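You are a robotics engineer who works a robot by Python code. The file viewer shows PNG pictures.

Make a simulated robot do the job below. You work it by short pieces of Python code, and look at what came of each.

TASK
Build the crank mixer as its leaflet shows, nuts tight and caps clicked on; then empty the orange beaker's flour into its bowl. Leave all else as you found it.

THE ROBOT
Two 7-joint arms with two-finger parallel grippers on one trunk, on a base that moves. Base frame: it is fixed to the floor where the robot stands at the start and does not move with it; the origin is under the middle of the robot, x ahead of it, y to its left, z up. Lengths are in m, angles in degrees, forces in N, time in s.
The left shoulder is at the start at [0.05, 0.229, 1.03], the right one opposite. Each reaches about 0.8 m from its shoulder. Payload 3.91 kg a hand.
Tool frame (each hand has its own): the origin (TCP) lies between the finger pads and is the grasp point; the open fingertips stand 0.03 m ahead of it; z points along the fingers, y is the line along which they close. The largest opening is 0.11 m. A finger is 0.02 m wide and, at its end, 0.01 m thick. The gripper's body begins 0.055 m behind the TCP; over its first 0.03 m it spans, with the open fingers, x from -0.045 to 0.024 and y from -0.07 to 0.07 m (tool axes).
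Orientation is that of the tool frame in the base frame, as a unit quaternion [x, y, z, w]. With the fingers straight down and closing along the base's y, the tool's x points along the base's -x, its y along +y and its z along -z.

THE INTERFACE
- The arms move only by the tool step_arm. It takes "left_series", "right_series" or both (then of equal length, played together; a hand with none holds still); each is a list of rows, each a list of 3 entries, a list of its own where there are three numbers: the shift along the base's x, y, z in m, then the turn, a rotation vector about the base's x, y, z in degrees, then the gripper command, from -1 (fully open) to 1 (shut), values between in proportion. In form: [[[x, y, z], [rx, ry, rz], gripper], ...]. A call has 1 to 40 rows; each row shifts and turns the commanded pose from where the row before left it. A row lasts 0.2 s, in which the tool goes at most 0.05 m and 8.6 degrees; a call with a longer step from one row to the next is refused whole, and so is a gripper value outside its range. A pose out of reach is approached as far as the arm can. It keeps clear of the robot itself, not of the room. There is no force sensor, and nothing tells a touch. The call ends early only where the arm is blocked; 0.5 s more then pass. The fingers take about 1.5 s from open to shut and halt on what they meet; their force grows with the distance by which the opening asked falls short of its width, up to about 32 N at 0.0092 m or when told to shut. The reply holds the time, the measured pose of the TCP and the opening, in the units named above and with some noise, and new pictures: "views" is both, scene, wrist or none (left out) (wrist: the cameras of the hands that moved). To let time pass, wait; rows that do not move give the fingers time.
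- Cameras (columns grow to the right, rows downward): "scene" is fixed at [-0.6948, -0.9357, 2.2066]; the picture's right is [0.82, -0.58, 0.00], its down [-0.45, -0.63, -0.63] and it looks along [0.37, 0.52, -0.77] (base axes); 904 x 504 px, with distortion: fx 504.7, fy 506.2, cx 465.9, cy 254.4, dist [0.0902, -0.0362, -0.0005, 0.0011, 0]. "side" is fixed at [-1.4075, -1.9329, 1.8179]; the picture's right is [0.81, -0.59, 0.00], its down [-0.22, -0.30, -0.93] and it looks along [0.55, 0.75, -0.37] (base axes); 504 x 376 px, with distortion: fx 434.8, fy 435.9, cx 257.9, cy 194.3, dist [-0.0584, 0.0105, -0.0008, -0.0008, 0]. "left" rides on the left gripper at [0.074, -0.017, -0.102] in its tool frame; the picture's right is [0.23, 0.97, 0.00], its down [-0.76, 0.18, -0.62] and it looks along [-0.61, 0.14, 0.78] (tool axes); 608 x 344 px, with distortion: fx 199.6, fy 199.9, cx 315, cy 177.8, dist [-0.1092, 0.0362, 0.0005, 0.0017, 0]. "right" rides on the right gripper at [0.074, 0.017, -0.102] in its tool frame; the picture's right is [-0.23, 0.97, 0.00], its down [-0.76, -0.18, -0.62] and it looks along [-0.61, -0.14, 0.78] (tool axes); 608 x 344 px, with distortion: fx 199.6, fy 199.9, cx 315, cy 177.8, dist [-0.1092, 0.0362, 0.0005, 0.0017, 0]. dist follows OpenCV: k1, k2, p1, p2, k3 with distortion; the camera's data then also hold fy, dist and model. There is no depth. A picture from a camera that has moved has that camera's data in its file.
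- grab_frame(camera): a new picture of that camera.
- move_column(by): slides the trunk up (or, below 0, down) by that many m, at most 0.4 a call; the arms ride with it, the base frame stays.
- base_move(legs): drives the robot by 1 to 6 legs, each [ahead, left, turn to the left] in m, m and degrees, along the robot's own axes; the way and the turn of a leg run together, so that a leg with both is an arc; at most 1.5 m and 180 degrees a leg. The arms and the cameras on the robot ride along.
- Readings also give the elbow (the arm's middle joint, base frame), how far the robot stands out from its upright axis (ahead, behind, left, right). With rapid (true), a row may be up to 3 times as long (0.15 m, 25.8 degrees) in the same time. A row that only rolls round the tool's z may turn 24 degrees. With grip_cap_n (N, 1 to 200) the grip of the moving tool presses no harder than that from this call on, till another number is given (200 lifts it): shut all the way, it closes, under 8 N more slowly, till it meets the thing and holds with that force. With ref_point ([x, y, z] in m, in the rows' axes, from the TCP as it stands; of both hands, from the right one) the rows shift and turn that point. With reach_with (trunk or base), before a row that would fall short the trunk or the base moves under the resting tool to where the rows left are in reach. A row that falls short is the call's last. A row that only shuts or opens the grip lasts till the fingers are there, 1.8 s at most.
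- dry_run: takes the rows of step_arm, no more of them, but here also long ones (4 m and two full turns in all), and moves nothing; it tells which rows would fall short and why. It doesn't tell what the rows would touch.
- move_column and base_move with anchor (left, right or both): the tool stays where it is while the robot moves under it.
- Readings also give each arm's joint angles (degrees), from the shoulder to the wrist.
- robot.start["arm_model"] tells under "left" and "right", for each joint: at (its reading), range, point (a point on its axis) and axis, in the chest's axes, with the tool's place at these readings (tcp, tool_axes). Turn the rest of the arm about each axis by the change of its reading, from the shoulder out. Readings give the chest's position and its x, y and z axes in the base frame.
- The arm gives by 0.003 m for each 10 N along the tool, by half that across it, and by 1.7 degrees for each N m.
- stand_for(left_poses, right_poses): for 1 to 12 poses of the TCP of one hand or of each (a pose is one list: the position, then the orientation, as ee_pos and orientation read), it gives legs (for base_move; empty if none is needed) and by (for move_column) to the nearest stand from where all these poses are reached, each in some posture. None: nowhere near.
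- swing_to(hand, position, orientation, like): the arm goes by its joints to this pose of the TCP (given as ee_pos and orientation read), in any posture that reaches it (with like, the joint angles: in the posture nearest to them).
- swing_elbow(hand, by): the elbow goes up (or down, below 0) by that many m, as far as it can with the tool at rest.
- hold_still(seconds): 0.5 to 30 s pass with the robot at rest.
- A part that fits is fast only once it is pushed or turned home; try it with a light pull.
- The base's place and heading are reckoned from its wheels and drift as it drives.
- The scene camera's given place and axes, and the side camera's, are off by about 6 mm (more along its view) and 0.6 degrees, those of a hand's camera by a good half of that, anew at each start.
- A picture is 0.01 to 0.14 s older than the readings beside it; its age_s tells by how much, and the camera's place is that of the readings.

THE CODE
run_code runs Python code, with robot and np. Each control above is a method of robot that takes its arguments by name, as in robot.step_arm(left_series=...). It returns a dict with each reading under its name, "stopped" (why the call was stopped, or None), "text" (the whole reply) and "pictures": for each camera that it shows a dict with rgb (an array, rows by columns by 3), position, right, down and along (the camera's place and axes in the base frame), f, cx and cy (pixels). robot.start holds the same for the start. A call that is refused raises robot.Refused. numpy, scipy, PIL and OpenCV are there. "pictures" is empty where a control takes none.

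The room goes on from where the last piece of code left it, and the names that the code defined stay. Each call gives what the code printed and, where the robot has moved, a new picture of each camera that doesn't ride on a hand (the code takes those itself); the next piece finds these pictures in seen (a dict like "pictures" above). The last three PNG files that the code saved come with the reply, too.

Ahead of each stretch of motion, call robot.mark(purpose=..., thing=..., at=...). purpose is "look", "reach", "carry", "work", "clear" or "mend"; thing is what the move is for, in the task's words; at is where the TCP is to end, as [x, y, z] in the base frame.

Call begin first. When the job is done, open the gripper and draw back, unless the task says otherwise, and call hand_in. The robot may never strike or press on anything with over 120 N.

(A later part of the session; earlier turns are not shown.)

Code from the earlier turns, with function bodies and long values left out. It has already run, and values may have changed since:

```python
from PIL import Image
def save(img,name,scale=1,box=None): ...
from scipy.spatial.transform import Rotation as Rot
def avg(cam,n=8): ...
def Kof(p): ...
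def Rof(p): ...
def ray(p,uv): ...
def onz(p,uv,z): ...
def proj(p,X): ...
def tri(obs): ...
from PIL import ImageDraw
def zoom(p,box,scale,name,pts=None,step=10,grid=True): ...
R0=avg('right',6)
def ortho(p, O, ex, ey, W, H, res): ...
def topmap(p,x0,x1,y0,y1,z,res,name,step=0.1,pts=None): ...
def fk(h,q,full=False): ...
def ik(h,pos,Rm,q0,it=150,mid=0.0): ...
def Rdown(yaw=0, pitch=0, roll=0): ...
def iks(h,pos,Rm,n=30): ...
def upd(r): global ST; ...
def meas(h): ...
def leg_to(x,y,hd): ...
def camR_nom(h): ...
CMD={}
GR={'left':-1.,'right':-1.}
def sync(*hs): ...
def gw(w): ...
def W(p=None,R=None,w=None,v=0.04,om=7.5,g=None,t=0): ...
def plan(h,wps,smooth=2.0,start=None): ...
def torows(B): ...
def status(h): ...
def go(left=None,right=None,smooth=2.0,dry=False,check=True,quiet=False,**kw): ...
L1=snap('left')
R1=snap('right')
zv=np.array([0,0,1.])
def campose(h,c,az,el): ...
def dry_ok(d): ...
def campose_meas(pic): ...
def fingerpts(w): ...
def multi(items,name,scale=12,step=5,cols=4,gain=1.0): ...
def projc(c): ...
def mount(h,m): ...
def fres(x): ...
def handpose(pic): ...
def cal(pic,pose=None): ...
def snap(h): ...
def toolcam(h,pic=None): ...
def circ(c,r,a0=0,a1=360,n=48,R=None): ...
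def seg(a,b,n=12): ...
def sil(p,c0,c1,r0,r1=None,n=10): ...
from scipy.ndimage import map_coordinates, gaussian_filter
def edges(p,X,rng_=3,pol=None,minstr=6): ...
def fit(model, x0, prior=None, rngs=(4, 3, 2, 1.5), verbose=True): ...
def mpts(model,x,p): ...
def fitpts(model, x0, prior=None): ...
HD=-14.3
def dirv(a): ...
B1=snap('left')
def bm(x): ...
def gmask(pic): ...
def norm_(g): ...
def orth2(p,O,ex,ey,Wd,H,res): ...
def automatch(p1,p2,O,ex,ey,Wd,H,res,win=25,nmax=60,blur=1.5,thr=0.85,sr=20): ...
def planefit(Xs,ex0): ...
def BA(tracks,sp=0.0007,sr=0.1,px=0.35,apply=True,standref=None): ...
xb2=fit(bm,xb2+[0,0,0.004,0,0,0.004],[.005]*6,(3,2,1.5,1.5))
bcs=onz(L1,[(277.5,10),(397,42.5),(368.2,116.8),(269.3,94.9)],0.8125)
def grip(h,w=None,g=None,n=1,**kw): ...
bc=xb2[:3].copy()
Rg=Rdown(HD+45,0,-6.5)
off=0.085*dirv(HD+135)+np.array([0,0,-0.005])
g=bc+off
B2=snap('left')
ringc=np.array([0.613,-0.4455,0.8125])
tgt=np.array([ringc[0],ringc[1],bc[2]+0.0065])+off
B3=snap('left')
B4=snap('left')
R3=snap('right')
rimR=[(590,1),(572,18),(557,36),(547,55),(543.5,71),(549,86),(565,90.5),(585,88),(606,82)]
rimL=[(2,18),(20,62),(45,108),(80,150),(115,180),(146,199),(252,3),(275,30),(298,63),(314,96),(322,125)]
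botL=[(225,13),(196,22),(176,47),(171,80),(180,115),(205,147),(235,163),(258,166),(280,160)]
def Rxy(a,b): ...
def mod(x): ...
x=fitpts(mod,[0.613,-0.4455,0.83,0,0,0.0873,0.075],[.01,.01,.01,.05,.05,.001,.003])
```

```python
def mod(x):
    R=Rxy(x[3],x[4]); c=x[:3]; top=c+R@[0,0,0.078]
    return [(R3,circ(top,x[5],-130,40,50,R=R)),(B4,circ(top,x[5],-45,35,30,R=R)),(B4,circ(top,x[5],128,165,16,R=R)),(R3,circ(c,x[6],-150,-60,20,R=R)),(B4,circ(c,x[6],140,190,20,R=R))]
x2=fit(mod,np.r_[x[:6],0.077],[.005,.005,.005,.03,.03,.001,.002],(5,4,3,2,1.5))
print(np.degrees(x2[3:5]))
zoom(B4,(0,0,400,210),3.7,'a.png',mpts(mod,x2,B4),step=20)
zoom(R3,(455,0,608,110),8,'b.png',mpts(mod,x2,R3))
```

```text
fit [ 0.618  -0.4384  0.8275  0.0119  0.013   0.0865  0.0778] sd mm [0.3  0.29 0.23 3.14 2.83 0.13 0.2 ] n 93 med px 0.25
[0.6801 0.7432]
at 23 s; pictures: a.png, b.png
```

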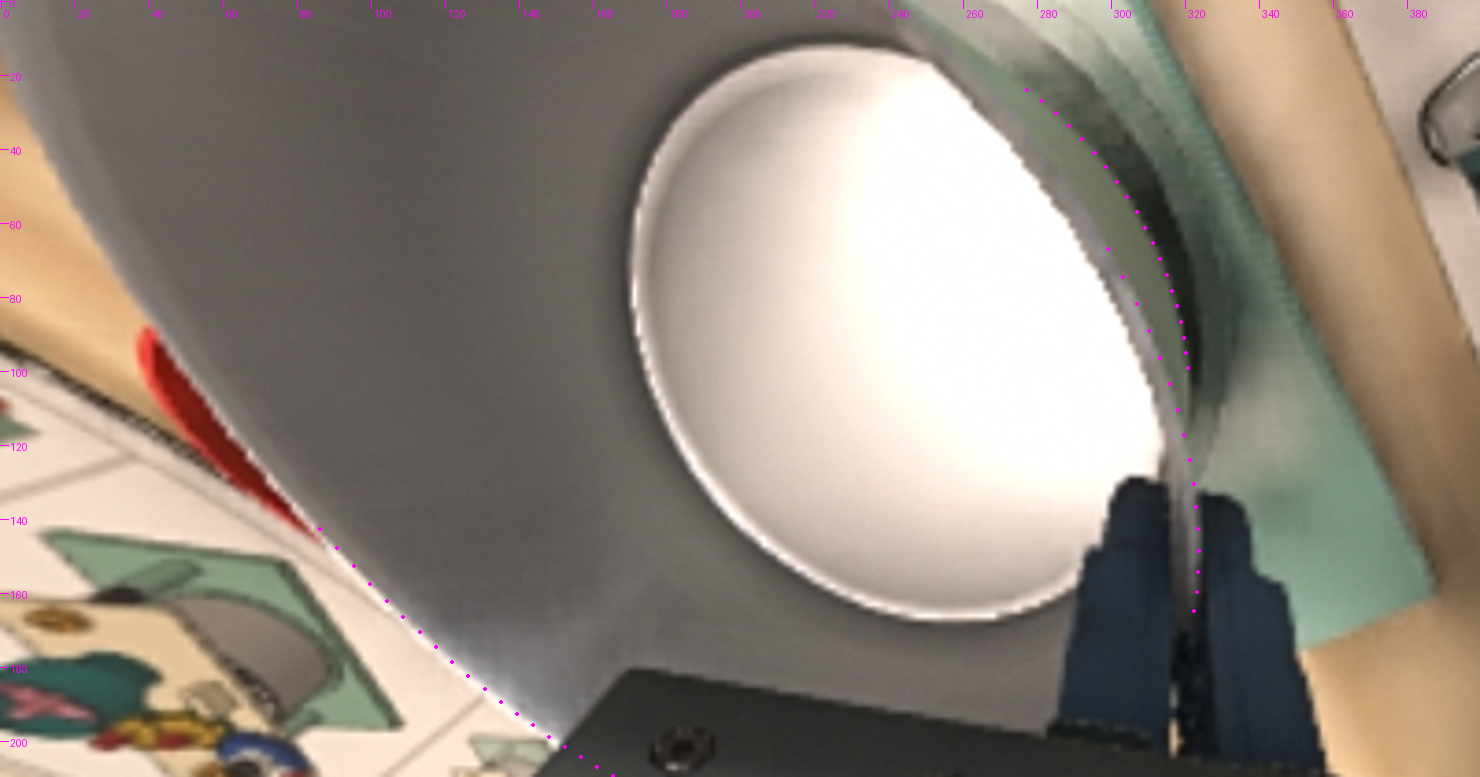

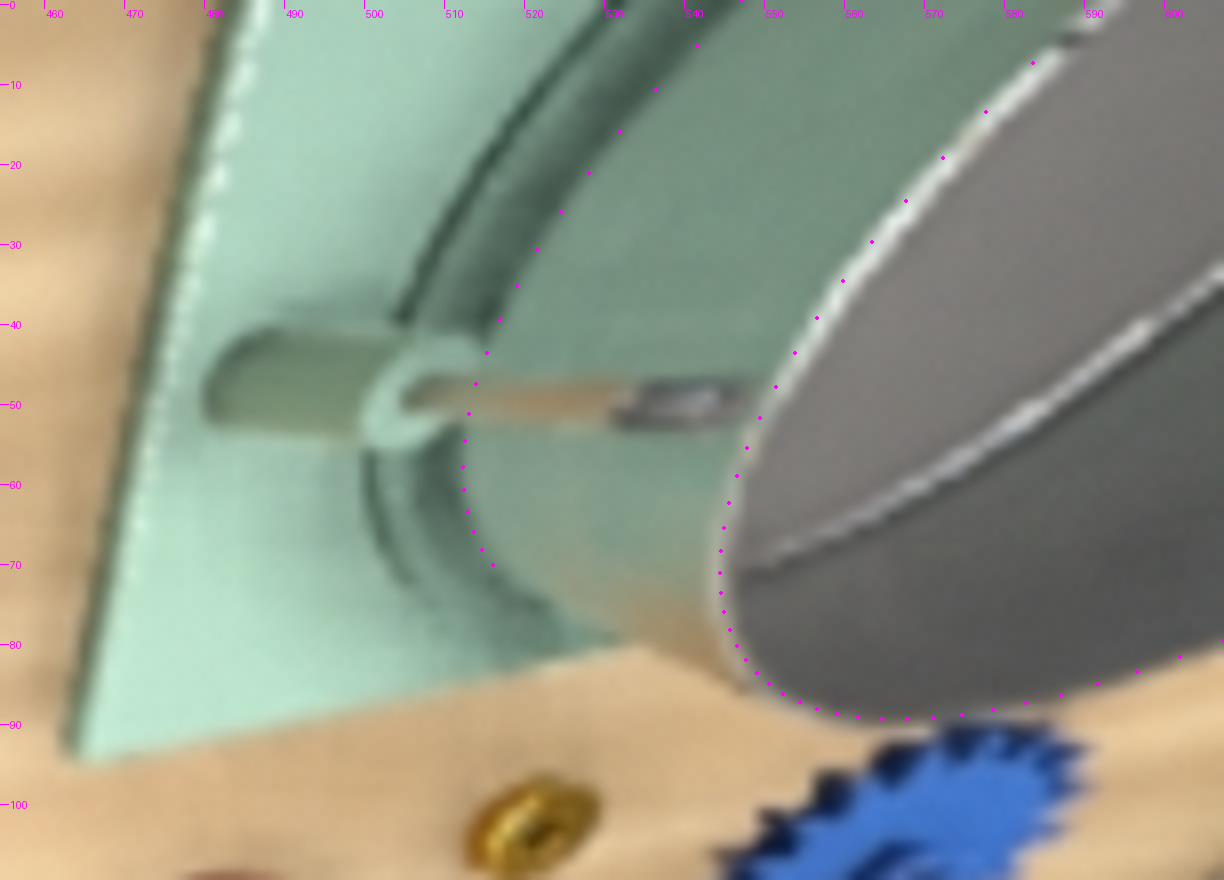

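```python
p=CMD['left'][0]; d=np.array([0.613-0.618,-0.445+0.4384,0])
go(left=[W(p+d+[0,0,-0.003],v=0.012),W(p+d+[0,0,-0.0155],v=0.008)],smooth=1)
B5=snap('left');R4=snap('right')
zoom(B5,(270,0,400,180),5,'a.png')
zoom(R4,(455,0,608,110),8,'b.png',proj(R4,np.vstack([circ([0.613,-0.445,0.8125+0.078],0.0865,n=90)])))
```

```text
left at [ 0.5652 -0.3777  0.8927] meas-cmd mm [0.6 1.3 4.7] rot [-0.8 -1.2  0.1] w 0.0041 q [  76.   31. -109.  126. -123.   73.  -32.] t 24.5
snap 10 left pose-cmd mm [1.  0.7 5.8] [-0.81 -1.1   0.08]
snap 11 right pose-cmd mm [-0.1 -0.7 -0.3] [-0.09 -0.1   0.03]
at 25 s; pictures: scene, side, a.png, b.png
```

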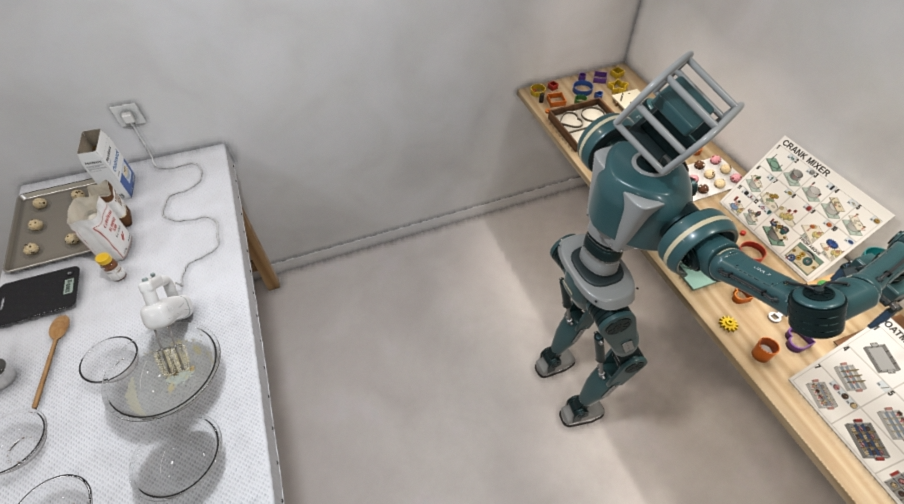

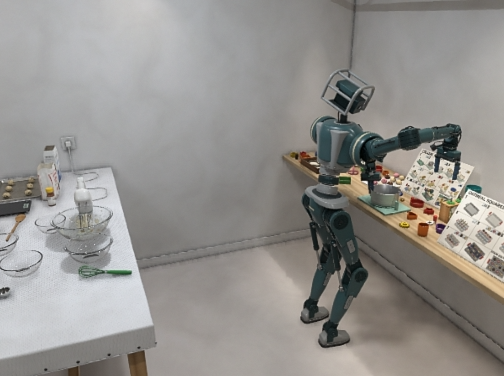

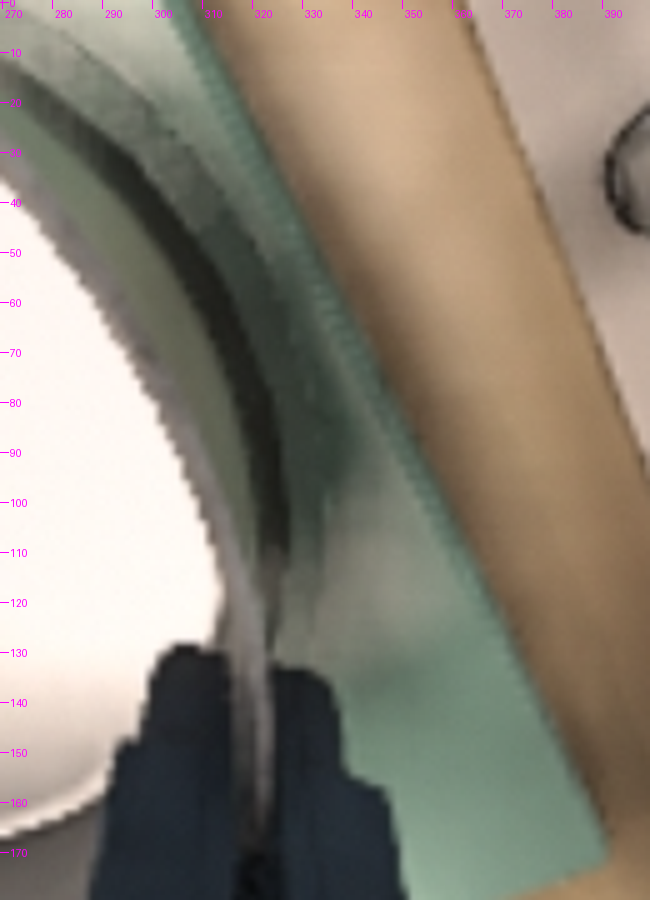

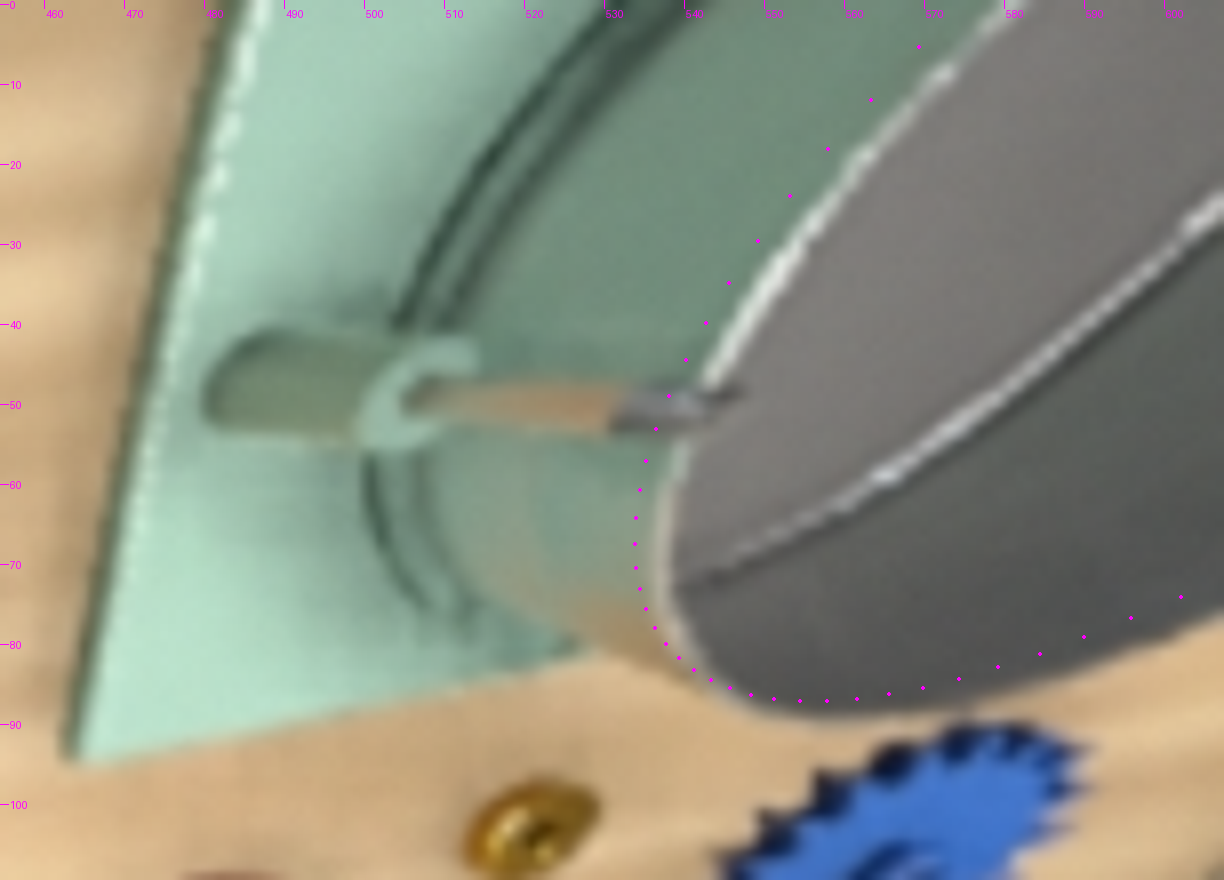

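```python
B5['mask']=gmask(B5);R4['mask']=gmask(R4)
def mod(x):
    R=Rxy(x[3],x[4]); c=x[:3]; top=c+R@[0,0,0.078]
    return [(R4,circ(top,x[5],-130,40,50,R=R)),(B5,circ(top,x[5],-45,35,30,R=R)),(B5,circ(top,x[5],128,165,16,R=R)),(R4,circ(c,x[6],-150,-60,20,R=R)),(B5,circ(c,x[6],140,190,20,R=R))]
x3=fit(mod,[0.614,-0.445,0.818,0,0,0.0865,0.0778],[.005,.005,.005,.03,.03,.0005,.0005],(5,4,3,2,1.5))
print(np.degrees(x3[3:5]))
for nm,p in(('a',B5),('b',R1)):
    pass
ims=[]
for p,z in((B5,0.817),(B4,0.817),(R1,0.817),(L1,0.817)):
    q=dict(p); q['rgb']=np.clip(255*(p['rgb']/255.)**(0.7 if p in(B5,B4) else 1.0),0,255).astype(np.uint8) if False else p['rgb']
    im=Image.fromarray(ortho(q,[0.613+0.11,-0.445+0.11,z],[0,-1,0],[-1,0,0],0.22,0.22,0.0003)); d=ImageDraw.Draw(im)
    for r_ in(0.08,0.085):
        for a in range(0,360,4):
            X=(0.11-r_*np.sin(np.radians(a)))/0.0003;Y=(0.11-r_*np.cos(np.radians(a)))/0.0003; d.ellipse([X-1,Y-1,X+1,Y+1],fill=(255,0,255))
    ims.append(np.array(im))
Image.fromarray(np.vstack([np.hstack(ims[:2]),np.hstack(ims[2:])])).save('a.png')
```

```text
fit [ 0.6181 -0.4486  0.8172 -0.0381 -0.0381  0.0864  0.08  ] sd mm [0.3  0.3  0.24 3.38 2.85 0.12 0.21] n 94 med px 0.26
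[-2.1847 -2.1842]
at 25 s; pictures: a.png
```

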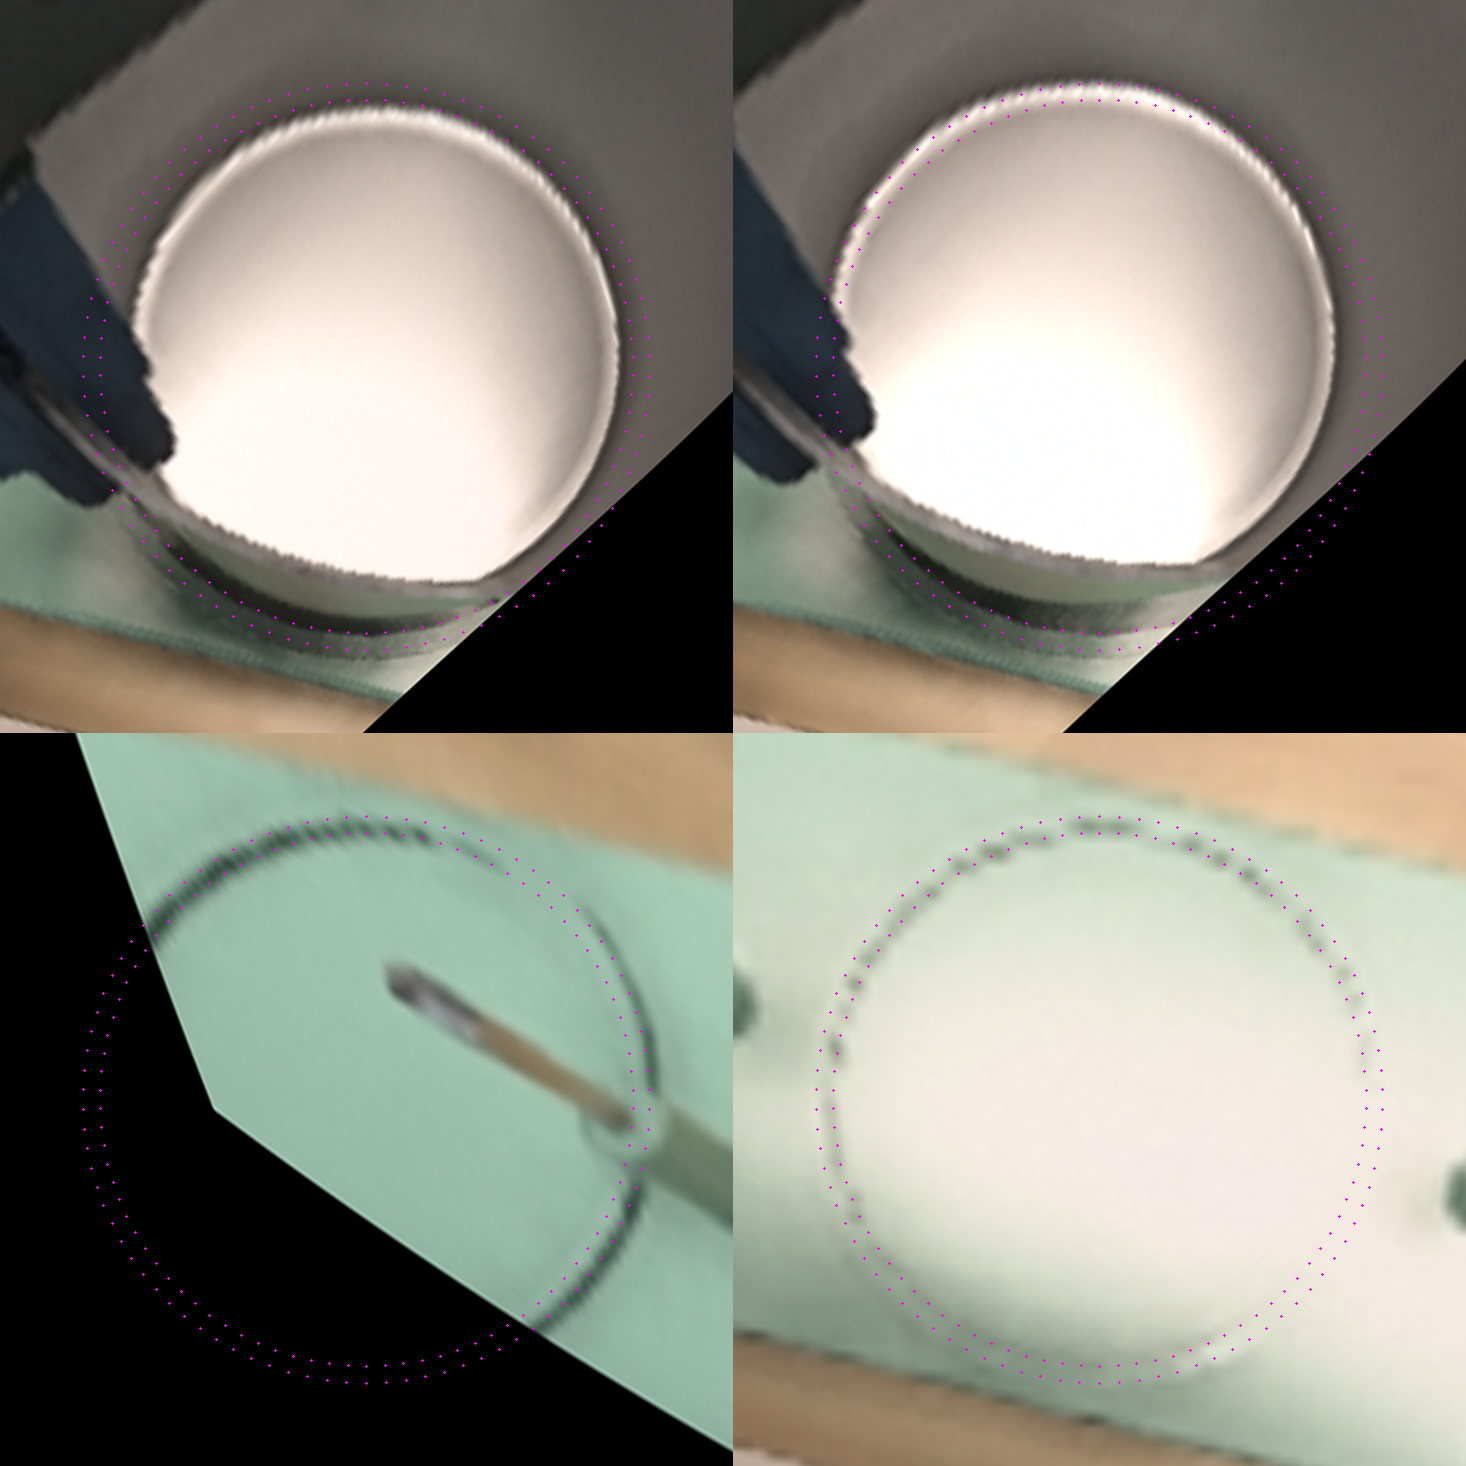

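```python
p=CMD['left'][0]; d=np.array([-0.0035,0.003,0])
go(left=[W(p+d*0.5+[0,0,0.003],v=0.005),W(p+d+[0,0,0.002],v=0.005)],smooth=1)
B6=snap('left');R5=snap('right')
def bowlfit(pl,pr,x0):
    pl['mask']=gmask(pl);pr['mask']=gmask(pr)
    def mod(x):
        R=Rxy(x[3],x[4]); c=x[:3]; top=c+R@[0,0,0.078]
        return [(pr,circ(top,x[5],-130,40,50,R=R)),(pl,circ(top,x[5],-45,35,30,R=R)),(pl,circ(top,x[5],128,165,16,R=R)),(pl,circ(c,x[6],140,190,20,R=R))]
    x=fit(mod,x0,[.005,.005,.005,.03,.03,.0005,.0005],(5,4,3,2,1.5)); print(np.degrees(x[3:5])); return x
x4=bowlfit(B6,R5,[0.614,-0.445,0.815,0,0,0.0865,0.0778])
zoom(B6,(270,0,400,180),5,'a.png')
zoom(R5,(455,0,608,110),8,'b.png',proj(R5,np.vstack([circ([0.613,-0.445,0.8125+0.078],0.0865,n=90)])))
```

```text
left at [ 0.5624 -0.3754  0.8947] meas-cmd mm [1.3 0.6 4.7] rot [-0.8 -1.1  0. ] w 0.0041 q [  76.   31. -109.  127. -123.   74.  -32.] t 25.5
snap 12 left pose-cmd mm [ 1.6 -0.1  4.7] [-0.86 -1.03 -0.01]
snap 13 right pose-cmd mm [ 1.2 -0.7 -0.8] [-0.07  0.01 -0.  ]
fit [ 0.6115 -0.4454  0.8223 -0.0053  0.0118  0.0865  0.0782] sd mm [0.56 0.4  0.56 5.29 4.33 0.14 0.41] n 77 med px 0.13
[-0.302   0.6763]
at 26 s; pictures: scene, side, a.png, b.png
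```

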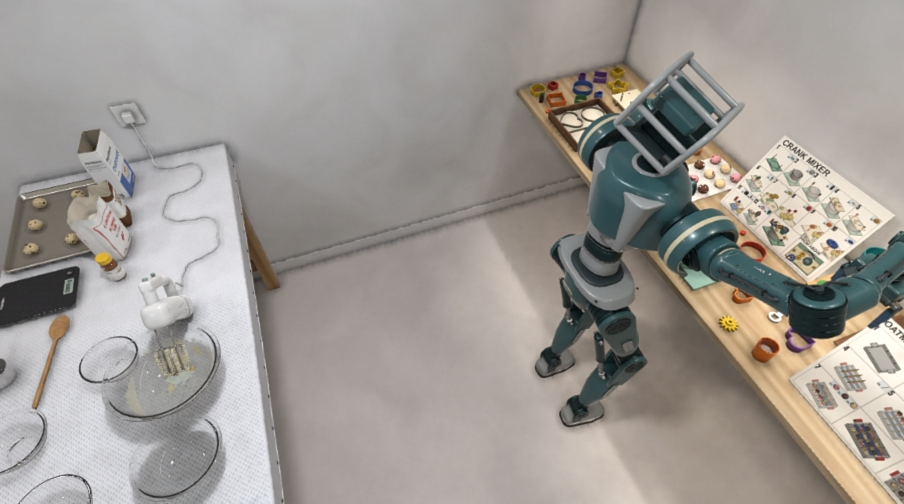

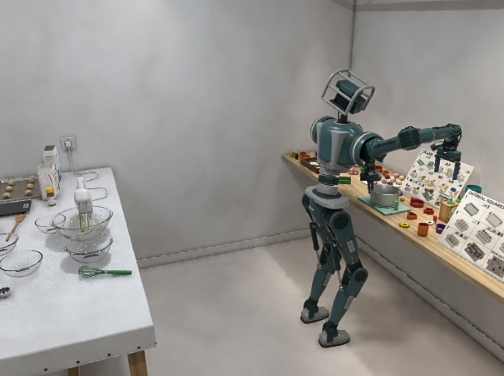

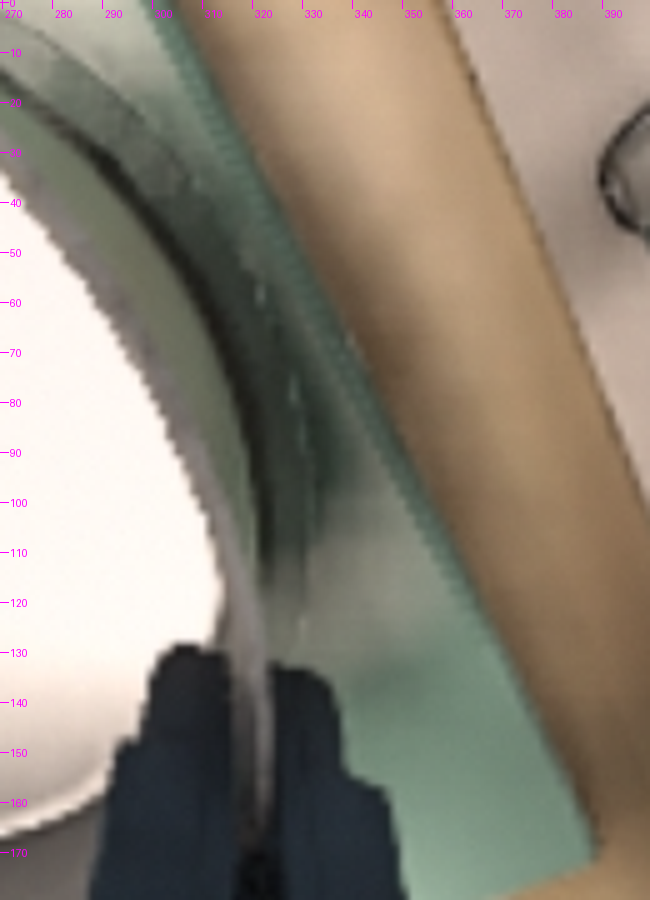

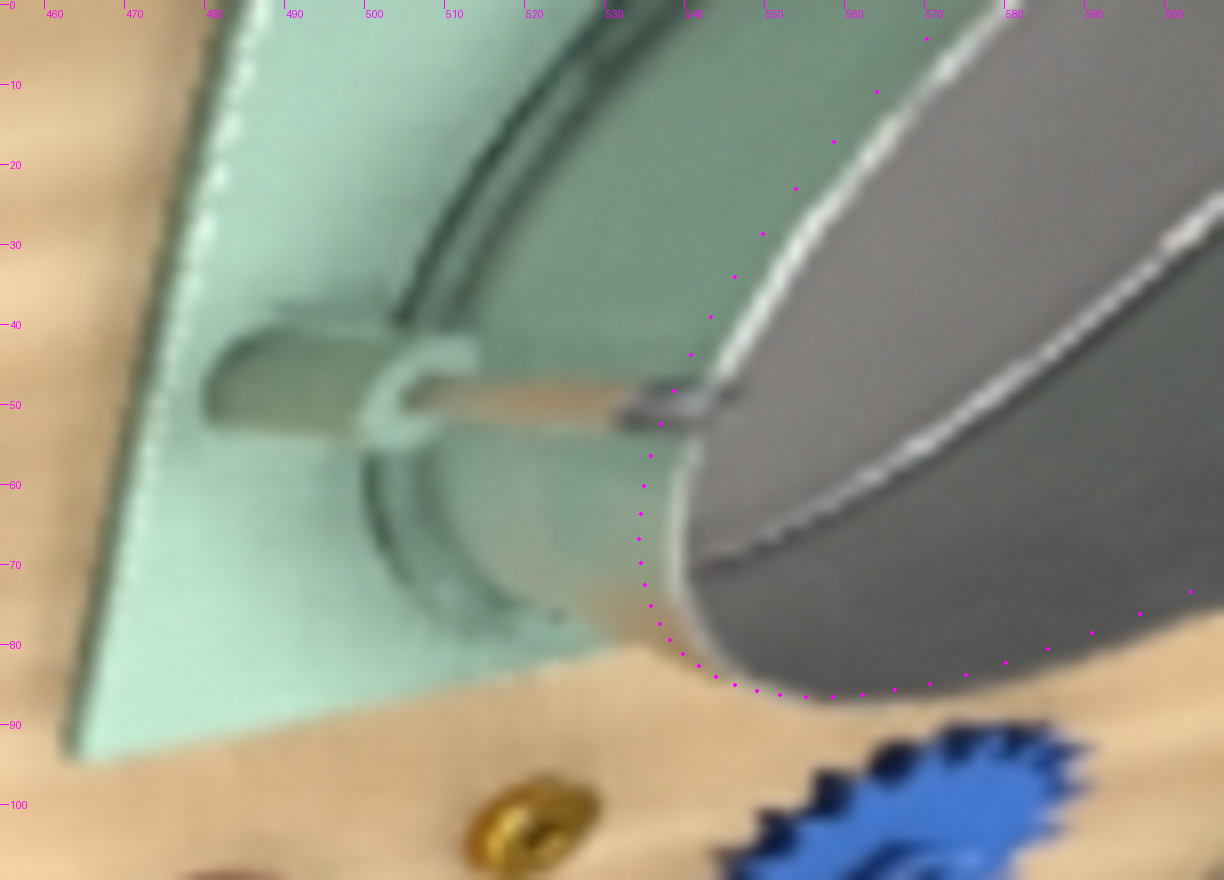

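```python
p=CMD['left'][0]
go(left=[W(p+[0.0005,0,-0.007],v=0.005)],smooth=1)
B7=snap('left');R6=snap('right')
x5=bowlfit(B7,R6,[0.6125,-0.445,0.815,0,0,0.0865,0.0778])
zoom(B7,(270,0,400,180),5,'a.png')
zoom(R6,(455,0,608,110),8,'b.png',proj(R6,np.vstack([circ([0.613,-0.445,0.8125+0.078],0.0865,n=90)])))
```

```text
left at [ 0.562  -0.3752  0.8946] meas-cmd mm [ 0.4  0.8 11.6] rot [-1.  -1.1  0. ] w 0.0041 q [  76.   31. -109.  127. -123.   74.  -32.] t 26.3
snap 14 left pose-cmd mm [ 0.6  0.2 11.2] [-1.   -1.07 -0.08]
snap 15 right pose-cmd mm [-0.5 -0.8 -0.6] [-0.07 -0.1  -0.01]
fit [ 0.6113 -0.4451  0.822  -0.0078  0.008   0.0863  0.0782] sd mm [0.56 0.4  0.55 5.32 4.32 0.14 0.41] n 77 med px 0.13
[-0.4487  0.4602]
at 26 s; pictures: scene, side, a.png, b.png
```

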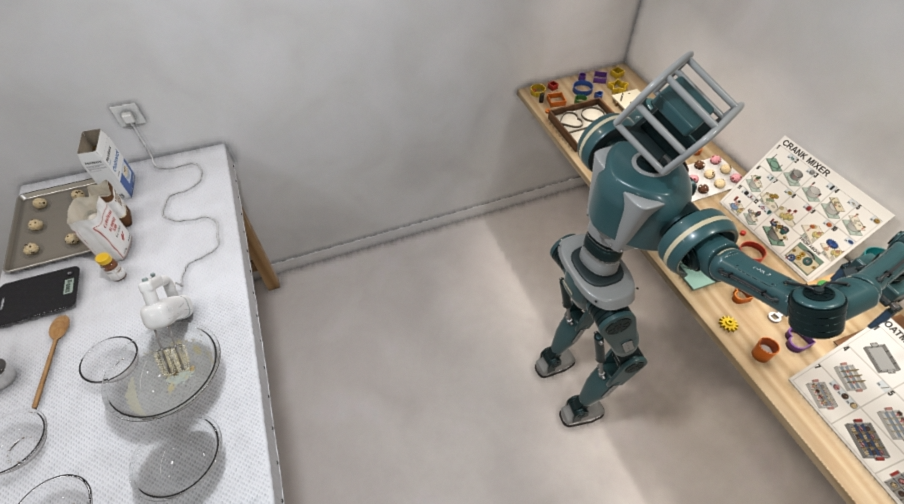

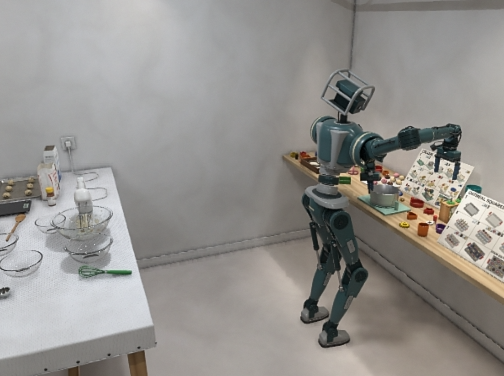

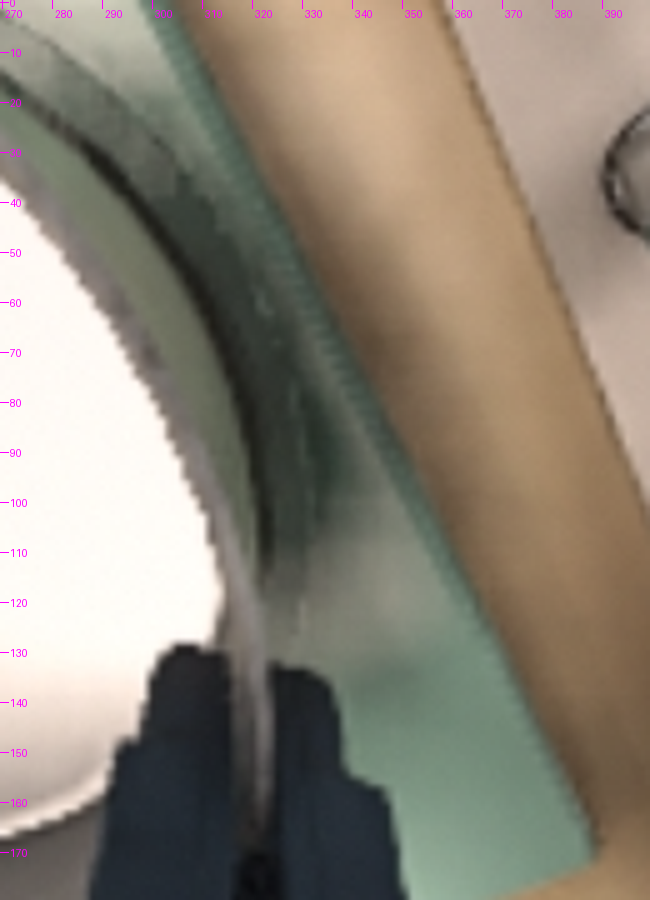

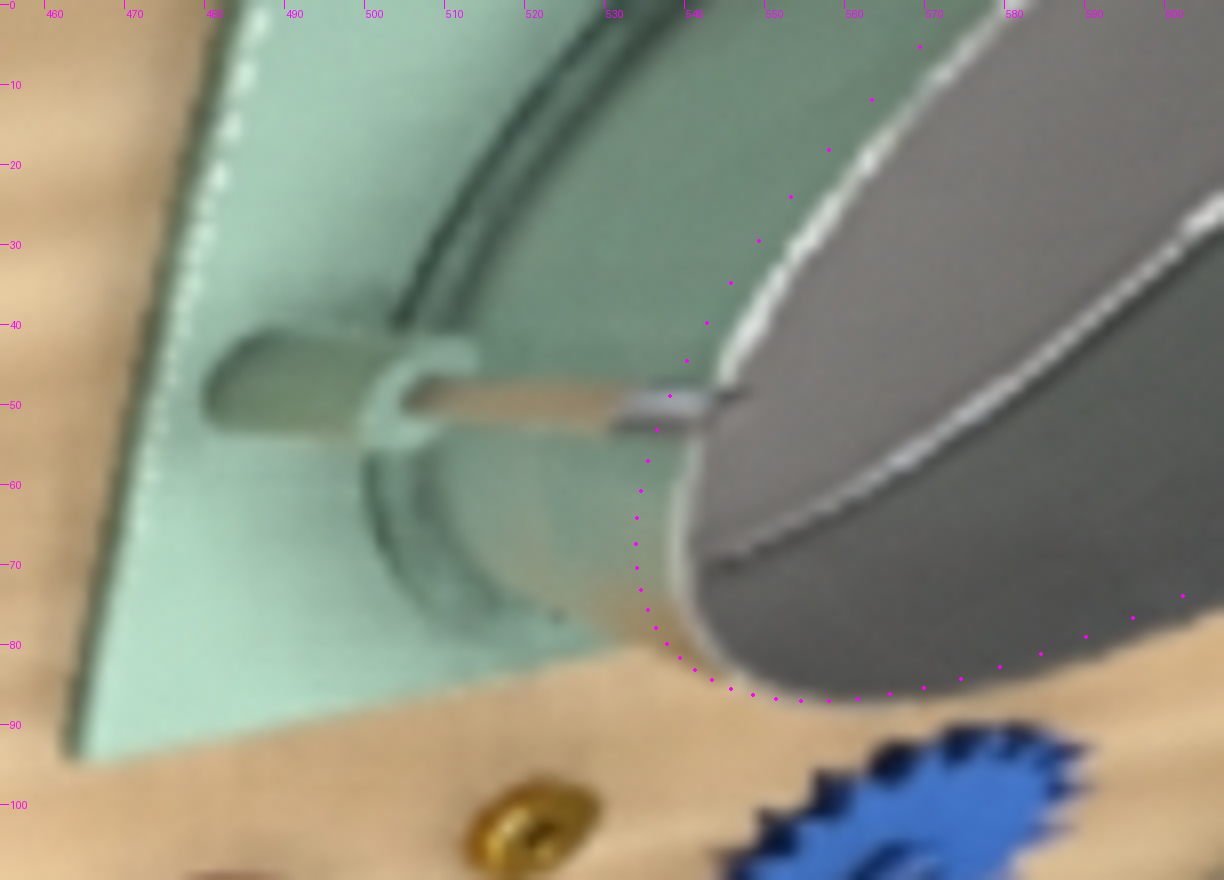

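```python
C0=np.array([0.6128,-0.4447,0]); nv=dirv(HD); lv=dirv(HD+90)
def profile(p,pts_fn,ts,n=15):
    out=[]
    for t in ts:
        uv=proj(p,pts_fn(t)).reshape(-1,2)
        out.append(np.mean([map_coordinates(p['rgb'][...,c].astype(float),[uv[:,1],uv[:,0]],order=3).mean() for c in range(3)]))
    return np.array(out)
print('half length',(bcs-C0)@lv,(bcs-C0)@nv)
zs=np.arange(0.796,0.832,0.001)
a=profile(R1,lambda z:seg(C0-lv*0.138-nv*0.04+zv*z,C0-lv*0.138+nv*0.07+zv*z,40),zs)
b=profile(R1,lambda z:circ(C0+zv*z,0.087,-150,-125,30),zs)
b2=profile(R1,lambda z:circ(C0+zv*z,0.080,10,50,30),zs)
c=profile(R6,lambda z:circ(C0+zv*z,0.087,-150,-125,30),zs)
e=profile(R0,lambda z:seg(C0-lv*0.12-nv*0.093+zv*z,C0-nv*0.093-lv*0.02+zv*z,40),zs)
for r in zip(zs,a,b,b2,c,e): print(np.round(r,3))
multi([(R1,(460,10,540,100)),(R6,(460,10,540,100))],'a.png',10)
```

```text
half length [-0.1388  0.1381  0.1388 -0.1379] [-0.0926 -0.094   0.0937  0.0929]
[  0.796 132.261 130.887 174.61  122.398 116.232]
[  0.797 129.444 130.488 174.414 121.412 113.832]
[  0.798 125.373 130.032 174.147 120.32  110.915]
[  0.799 119.947 129.51  173.966 119.143 106.339]
[  0.8   113.403 128.935 173.738 117.932  99.547]
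[  0.801 106.376 128.266 173.594 116.715  90.545]
[  0.802  99.819 122.459 173.458 110.813  79.842]
[  0.803  94.784 121.86  173.121 109.627  68.981]
[  0.804  92.173 121.281 172.759 108.538  60.251]
[  0.805  92.547 120.747 172.481 107.647  55.356]
[  0.806  96.052 120.33  172.26  107.055  54.819]
[  0.807 102.459 120.048 172.141 106.698  58.688]
[  0.808 111.269 119.846 171.84  106.233  67.17 ]
[  0.809 121.814 119.536 171.276 105.245  80.482]
[  0.81  133.33  113.566 170.291  99.229  98.51 ]
[  0.811 145.01  111.67  168.258  96.186 119.563]
[  0.812 156.059 108.122 163.779  91.495 140.066]
[  0.813 165.753 102.233 155.469  85.093 156.757]
[  0.814 173.484  93.928 143.583  77.256 168.846]
[  0.815 178.813  83.917 128.203  68.936 177.169]
[  0.816 181.597  73.836 110.653  61.443 182.066]
[  0.817 182.104  65.93   94.597  56.328 183.693]
[  0.818 180.955  60.647  85.326  54.507 182.901]
[  0.819 178.942  63.746  85.838  53.434 181.126]
[  0.82  176.789  71.638  96.434  56.699 179.139]
[  0.821 174.997  82.069 113.305  60.838 176.959]
[  0.822 173.753  92.358 131.69   64.674 174.456]
[  0.823 172.995 100.901 142.01   67.54  171.886]
[  0.824 172.533 106.945 153.34   69.165 169.558]
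[  0.825 172.152 110.668 154.71   69.478 167.592]
[  0.826 171.673 107.242 157.568  68.525 165.885]
[  0.827 171.004 107.429 152.625  63.608 164.413]
[  0.828 170.139 106.777 152.033  60.496 163.349]
[  0.829 169.121 105.901 145.661  56.828 163.035]
[  0.83  167.95  105.184 144.825  53.309 163.628]
[  0.831 166.64  104.725 144.455  50.613 164.664]
at 26 s; pictures: a.png
```

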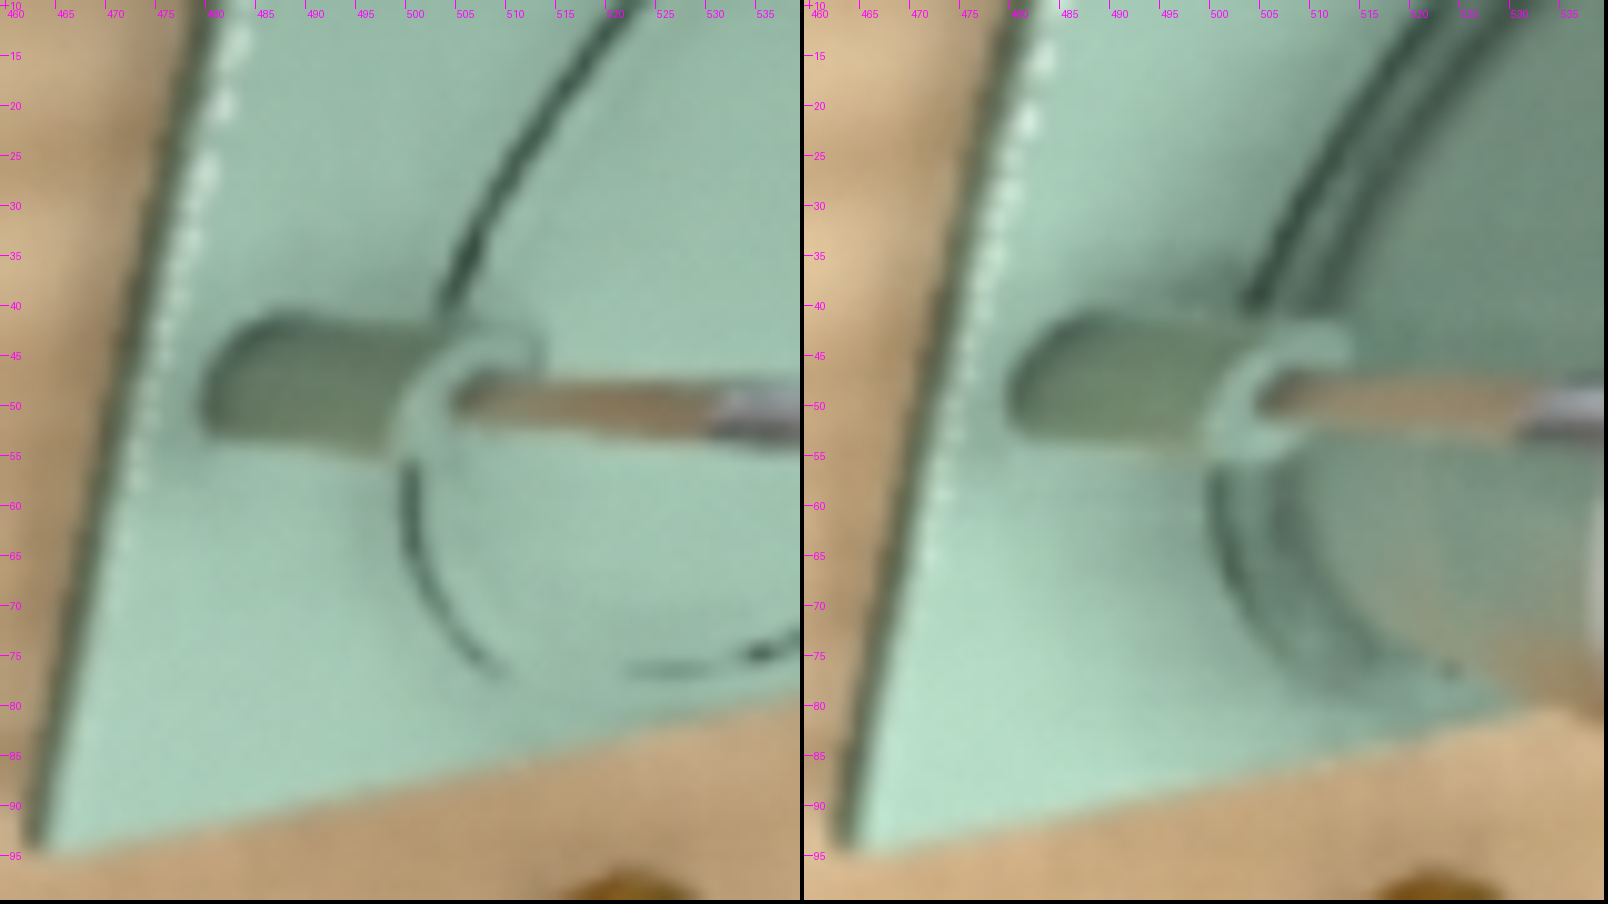

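```python
robot.mark(purpose='clear',thing='bowl',at=(CMD['left'][0]+[0,0,0.12]).tolist())
grip('left',w=0.04)
B8=snap('left');R7=snap('right')
x5=bowlfit(B8,R7,[0.6125,-0.445,0.82,0,0,0.0865,0.0778])
# spacer 1
multi([(L1,(495,68,530,93)),(B3,(362,138,397,168)),(B1,(360,145,395,170)),(B2,(385,198,420,223))],'a.png',11)
```

```text
left at [ 0.5625 -0.3738  0.8828] meas-cmd mm [ 0.9  2.2 -0.2] rot [-0.  -0.  -0.1] w 0.0399 q [  74.   31. -110.  125. -123.   73.  -33.] t 27.9
snap 16 left pose-cmd mm [ 0.7  1.2 -0.6] [-0.08  0.1  -0.06]
snap 17 right pose-cmd mm [ 0.9 -0.6 -0.1] [-0.09 -0.01 -0.03]
fit [ 0.6115 -0.4448  0.8217 -0.0129  0.0131  0.0865  0.0781] sd mm [0.55 0.34 0.51 4.77 4.1  0.12 0.4 ] n 84 med px 0.14
[-0.7363  0.7489]
at 28 s; pictures: scene, side, a.png
```

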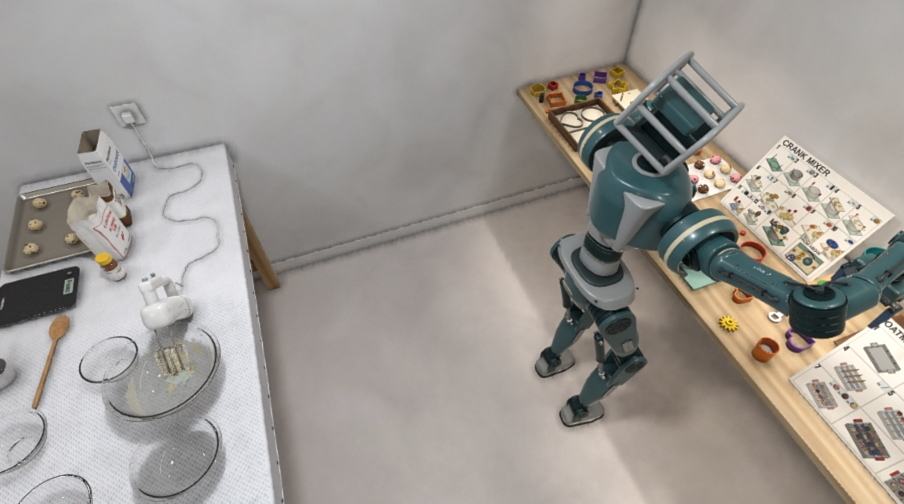

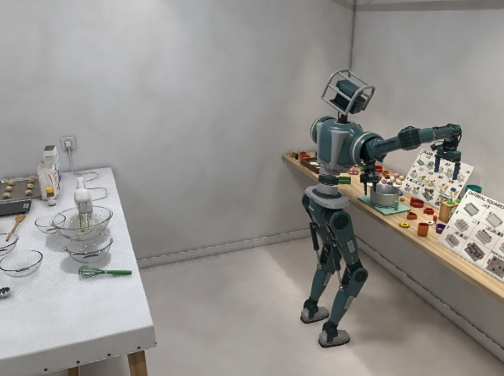

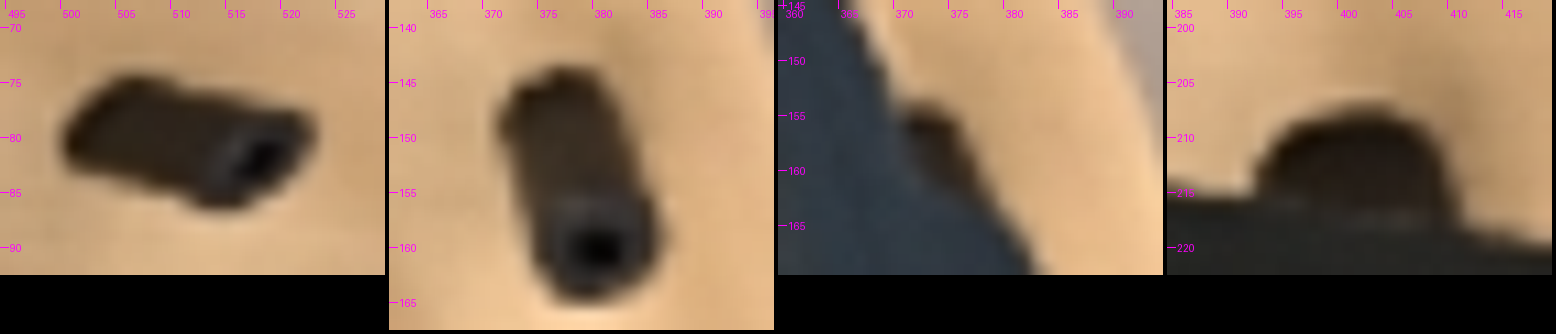

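```python
ZT=0.802
def az_to(p,c): d=np.array(p['position'])-np.array(c); return np.degrees(np.arctan2(d[1],d[0]))
def cylm(p,x,y,z0,z1,r,pol=None,n=10,parts='sbt'):
    a=az_to(p,[x,y,0]); out=[]
    if 's' in parts: out+=[(p,s_) for s_ in sil(p,[x,y,z0+0.1*(z1-z0)],[x,y,z1-0.1*(z1-z0)],r,n=n)]
    if 'b' in parts: out.append((p,circ([x,y,z0],r,a-70,a+70,n)))
    if 't' in parts: out.append((p,circ([x,y,z1],r,a+110,a+250,n)))
    if 'f' in parts: out.append((p,circ([x,y,z1],r,a-70,a+70,n)))
    return out
B2['mask']=gmask(B2);B3['mask']=gmask(B3)
print(tri([(L1,(517.8,81.8)),(B3,(380.3,160))]))
m=lambda x: sum([cylm(p,x[0],x[1],x[2],x[3],x[4]) for p in(L1,B3)],[])
xs=fit(m,[0.625,0.02,0.802,0.85,0.01],[.01,.01,.005,.01,.003],(5,4,3,2,1.5))
multi([(L1,(495,68,530,93),mpts(m,xs,L1)),(B3,(362,138,397,168),mpts(m,xs,B3))],'a.png',11)
# right post: shoulder, rod
def pm(x): return cylm(R1,x[0],x[1],x[2],x[3],x[4],parts='sbf')+[(R1,s_) for s_ in sil(R1,[x[0],x[1],x[3]+0.015],[x[0],x[1],x[3]+0.06],x[5])]+cylm(L1,x[0],x[1],x[2],x[3],x[4],parts='b')
xp=fit(pm,[0.5836,-0.5595,0.816,0.865,0.011,0.004],[.002,.002,.002,.01,.003,.002],(3,2,1.5))
zoom(R1,(470,30,560,70),14,'b.png',np.vstack([mpts(pm,xp,R1),proj(R1,[[xp[0],xp[1],z] for z in np.arange(0.90,0.95,0.01)])]),step=5)
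```

```text
(array([0.6375, 0.0251, 0.8439]), [array([-0.1,  0.3]), array([ 0.3, -0.3])])
fit [0.6222 0.0214 0.8002 0.8507 0.0038] sd mm [0.44 1.45 2.45 2.13 0.23] n 47 med px 0.22
fit [ 0.5832 -0.5594  0.8151  0.8674  0.0101  0.0037] sd mm [0.28 0.4  0.85 0.82 0.17 0.15] n 69 med px 0.14
at 28 s; pictures: a.png, b.png
```

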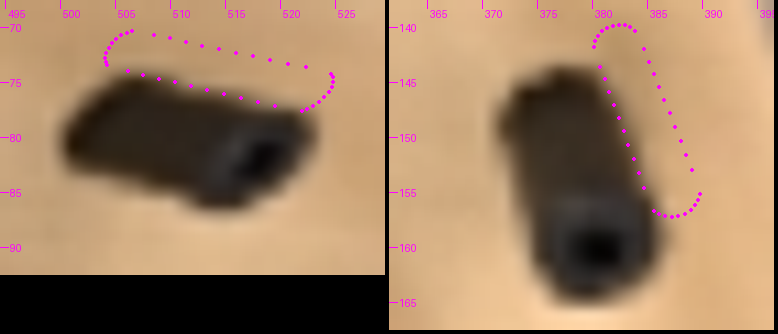

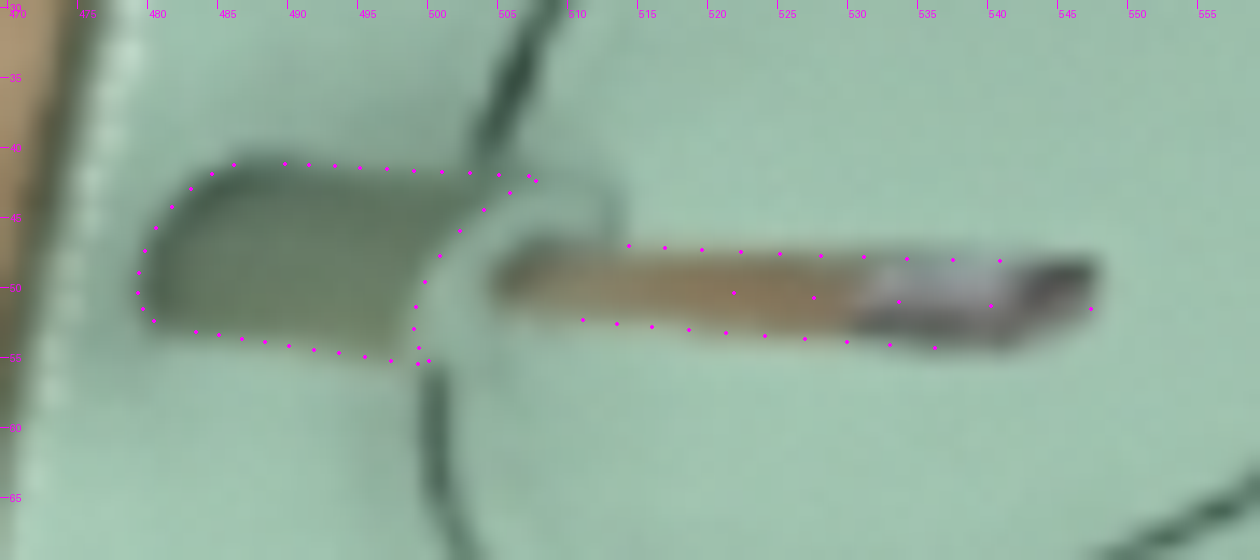

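```python
m=lambda x: sum([cylm(p,x[0],x[1],x[2],x[3],x[4]) for p in(L1,B3)],[])
xs=fit(m,[0.6375,0.025,0.802,0.844,0.01],[.01,.01,.005,.01,.003],(3,2,1.5))
p=CMD['left'][0]; sp=np.array([xs[0],xs[1],0.844])
robot.mark(purpose='reach',thing='first black spacer',at=(sp+[0,0,0.005]).tolist())
Rs=Rdown(HD+15)
go(left=[W(p+[-0.002,0.004,0.075],v=0.035),W(p+[0.0,0.06,0.115],Rdown(HD+38)),W([0.62,-0.1,0.99],Rdown(HD+22)),W(sp+[0,0,0.075],Rs,w=0.045)])
C1=snap('left');C1['mask']=gmask(C1)
m=lambda x: sum([cylm(p,x[0],x[1],x[2],x[3],x[4]) for p in(L1,B3,C1)],[])
xs=fit(m,xs,[.01,.01,.005,.01,.003],(4,3,2,1.5))
zoom(C1,(270,50,370,150),10,'a.png',mpts(m,xs,C1))
```

```text
fit [0.6378 0.0253 0.803  0.8446 0.0102] sd mm [0.3  0.88 1.29 1.19 0.15] n 80 med px 0.12
left at [0.6366 0.0261 0.9203] meas-cmd mm [-1.2  0.8  1.3] rot [-0.   0.1 -0.1] w 0.0441 q [  87.  104. -112.  118. -102.   68. -148.] t 31.6
snap 18 left pose-cmd mm [-1.1 -0.3  1. ] [-0.05  0.14 -0.04]
fit [0.638  0.0264 0.8018 0.843  0.0105] sd mm [0.14 0.12 0.53 0.43 0.09] n 120 med px 0.13
at 32 s; pictures: scene, side, a.png
```

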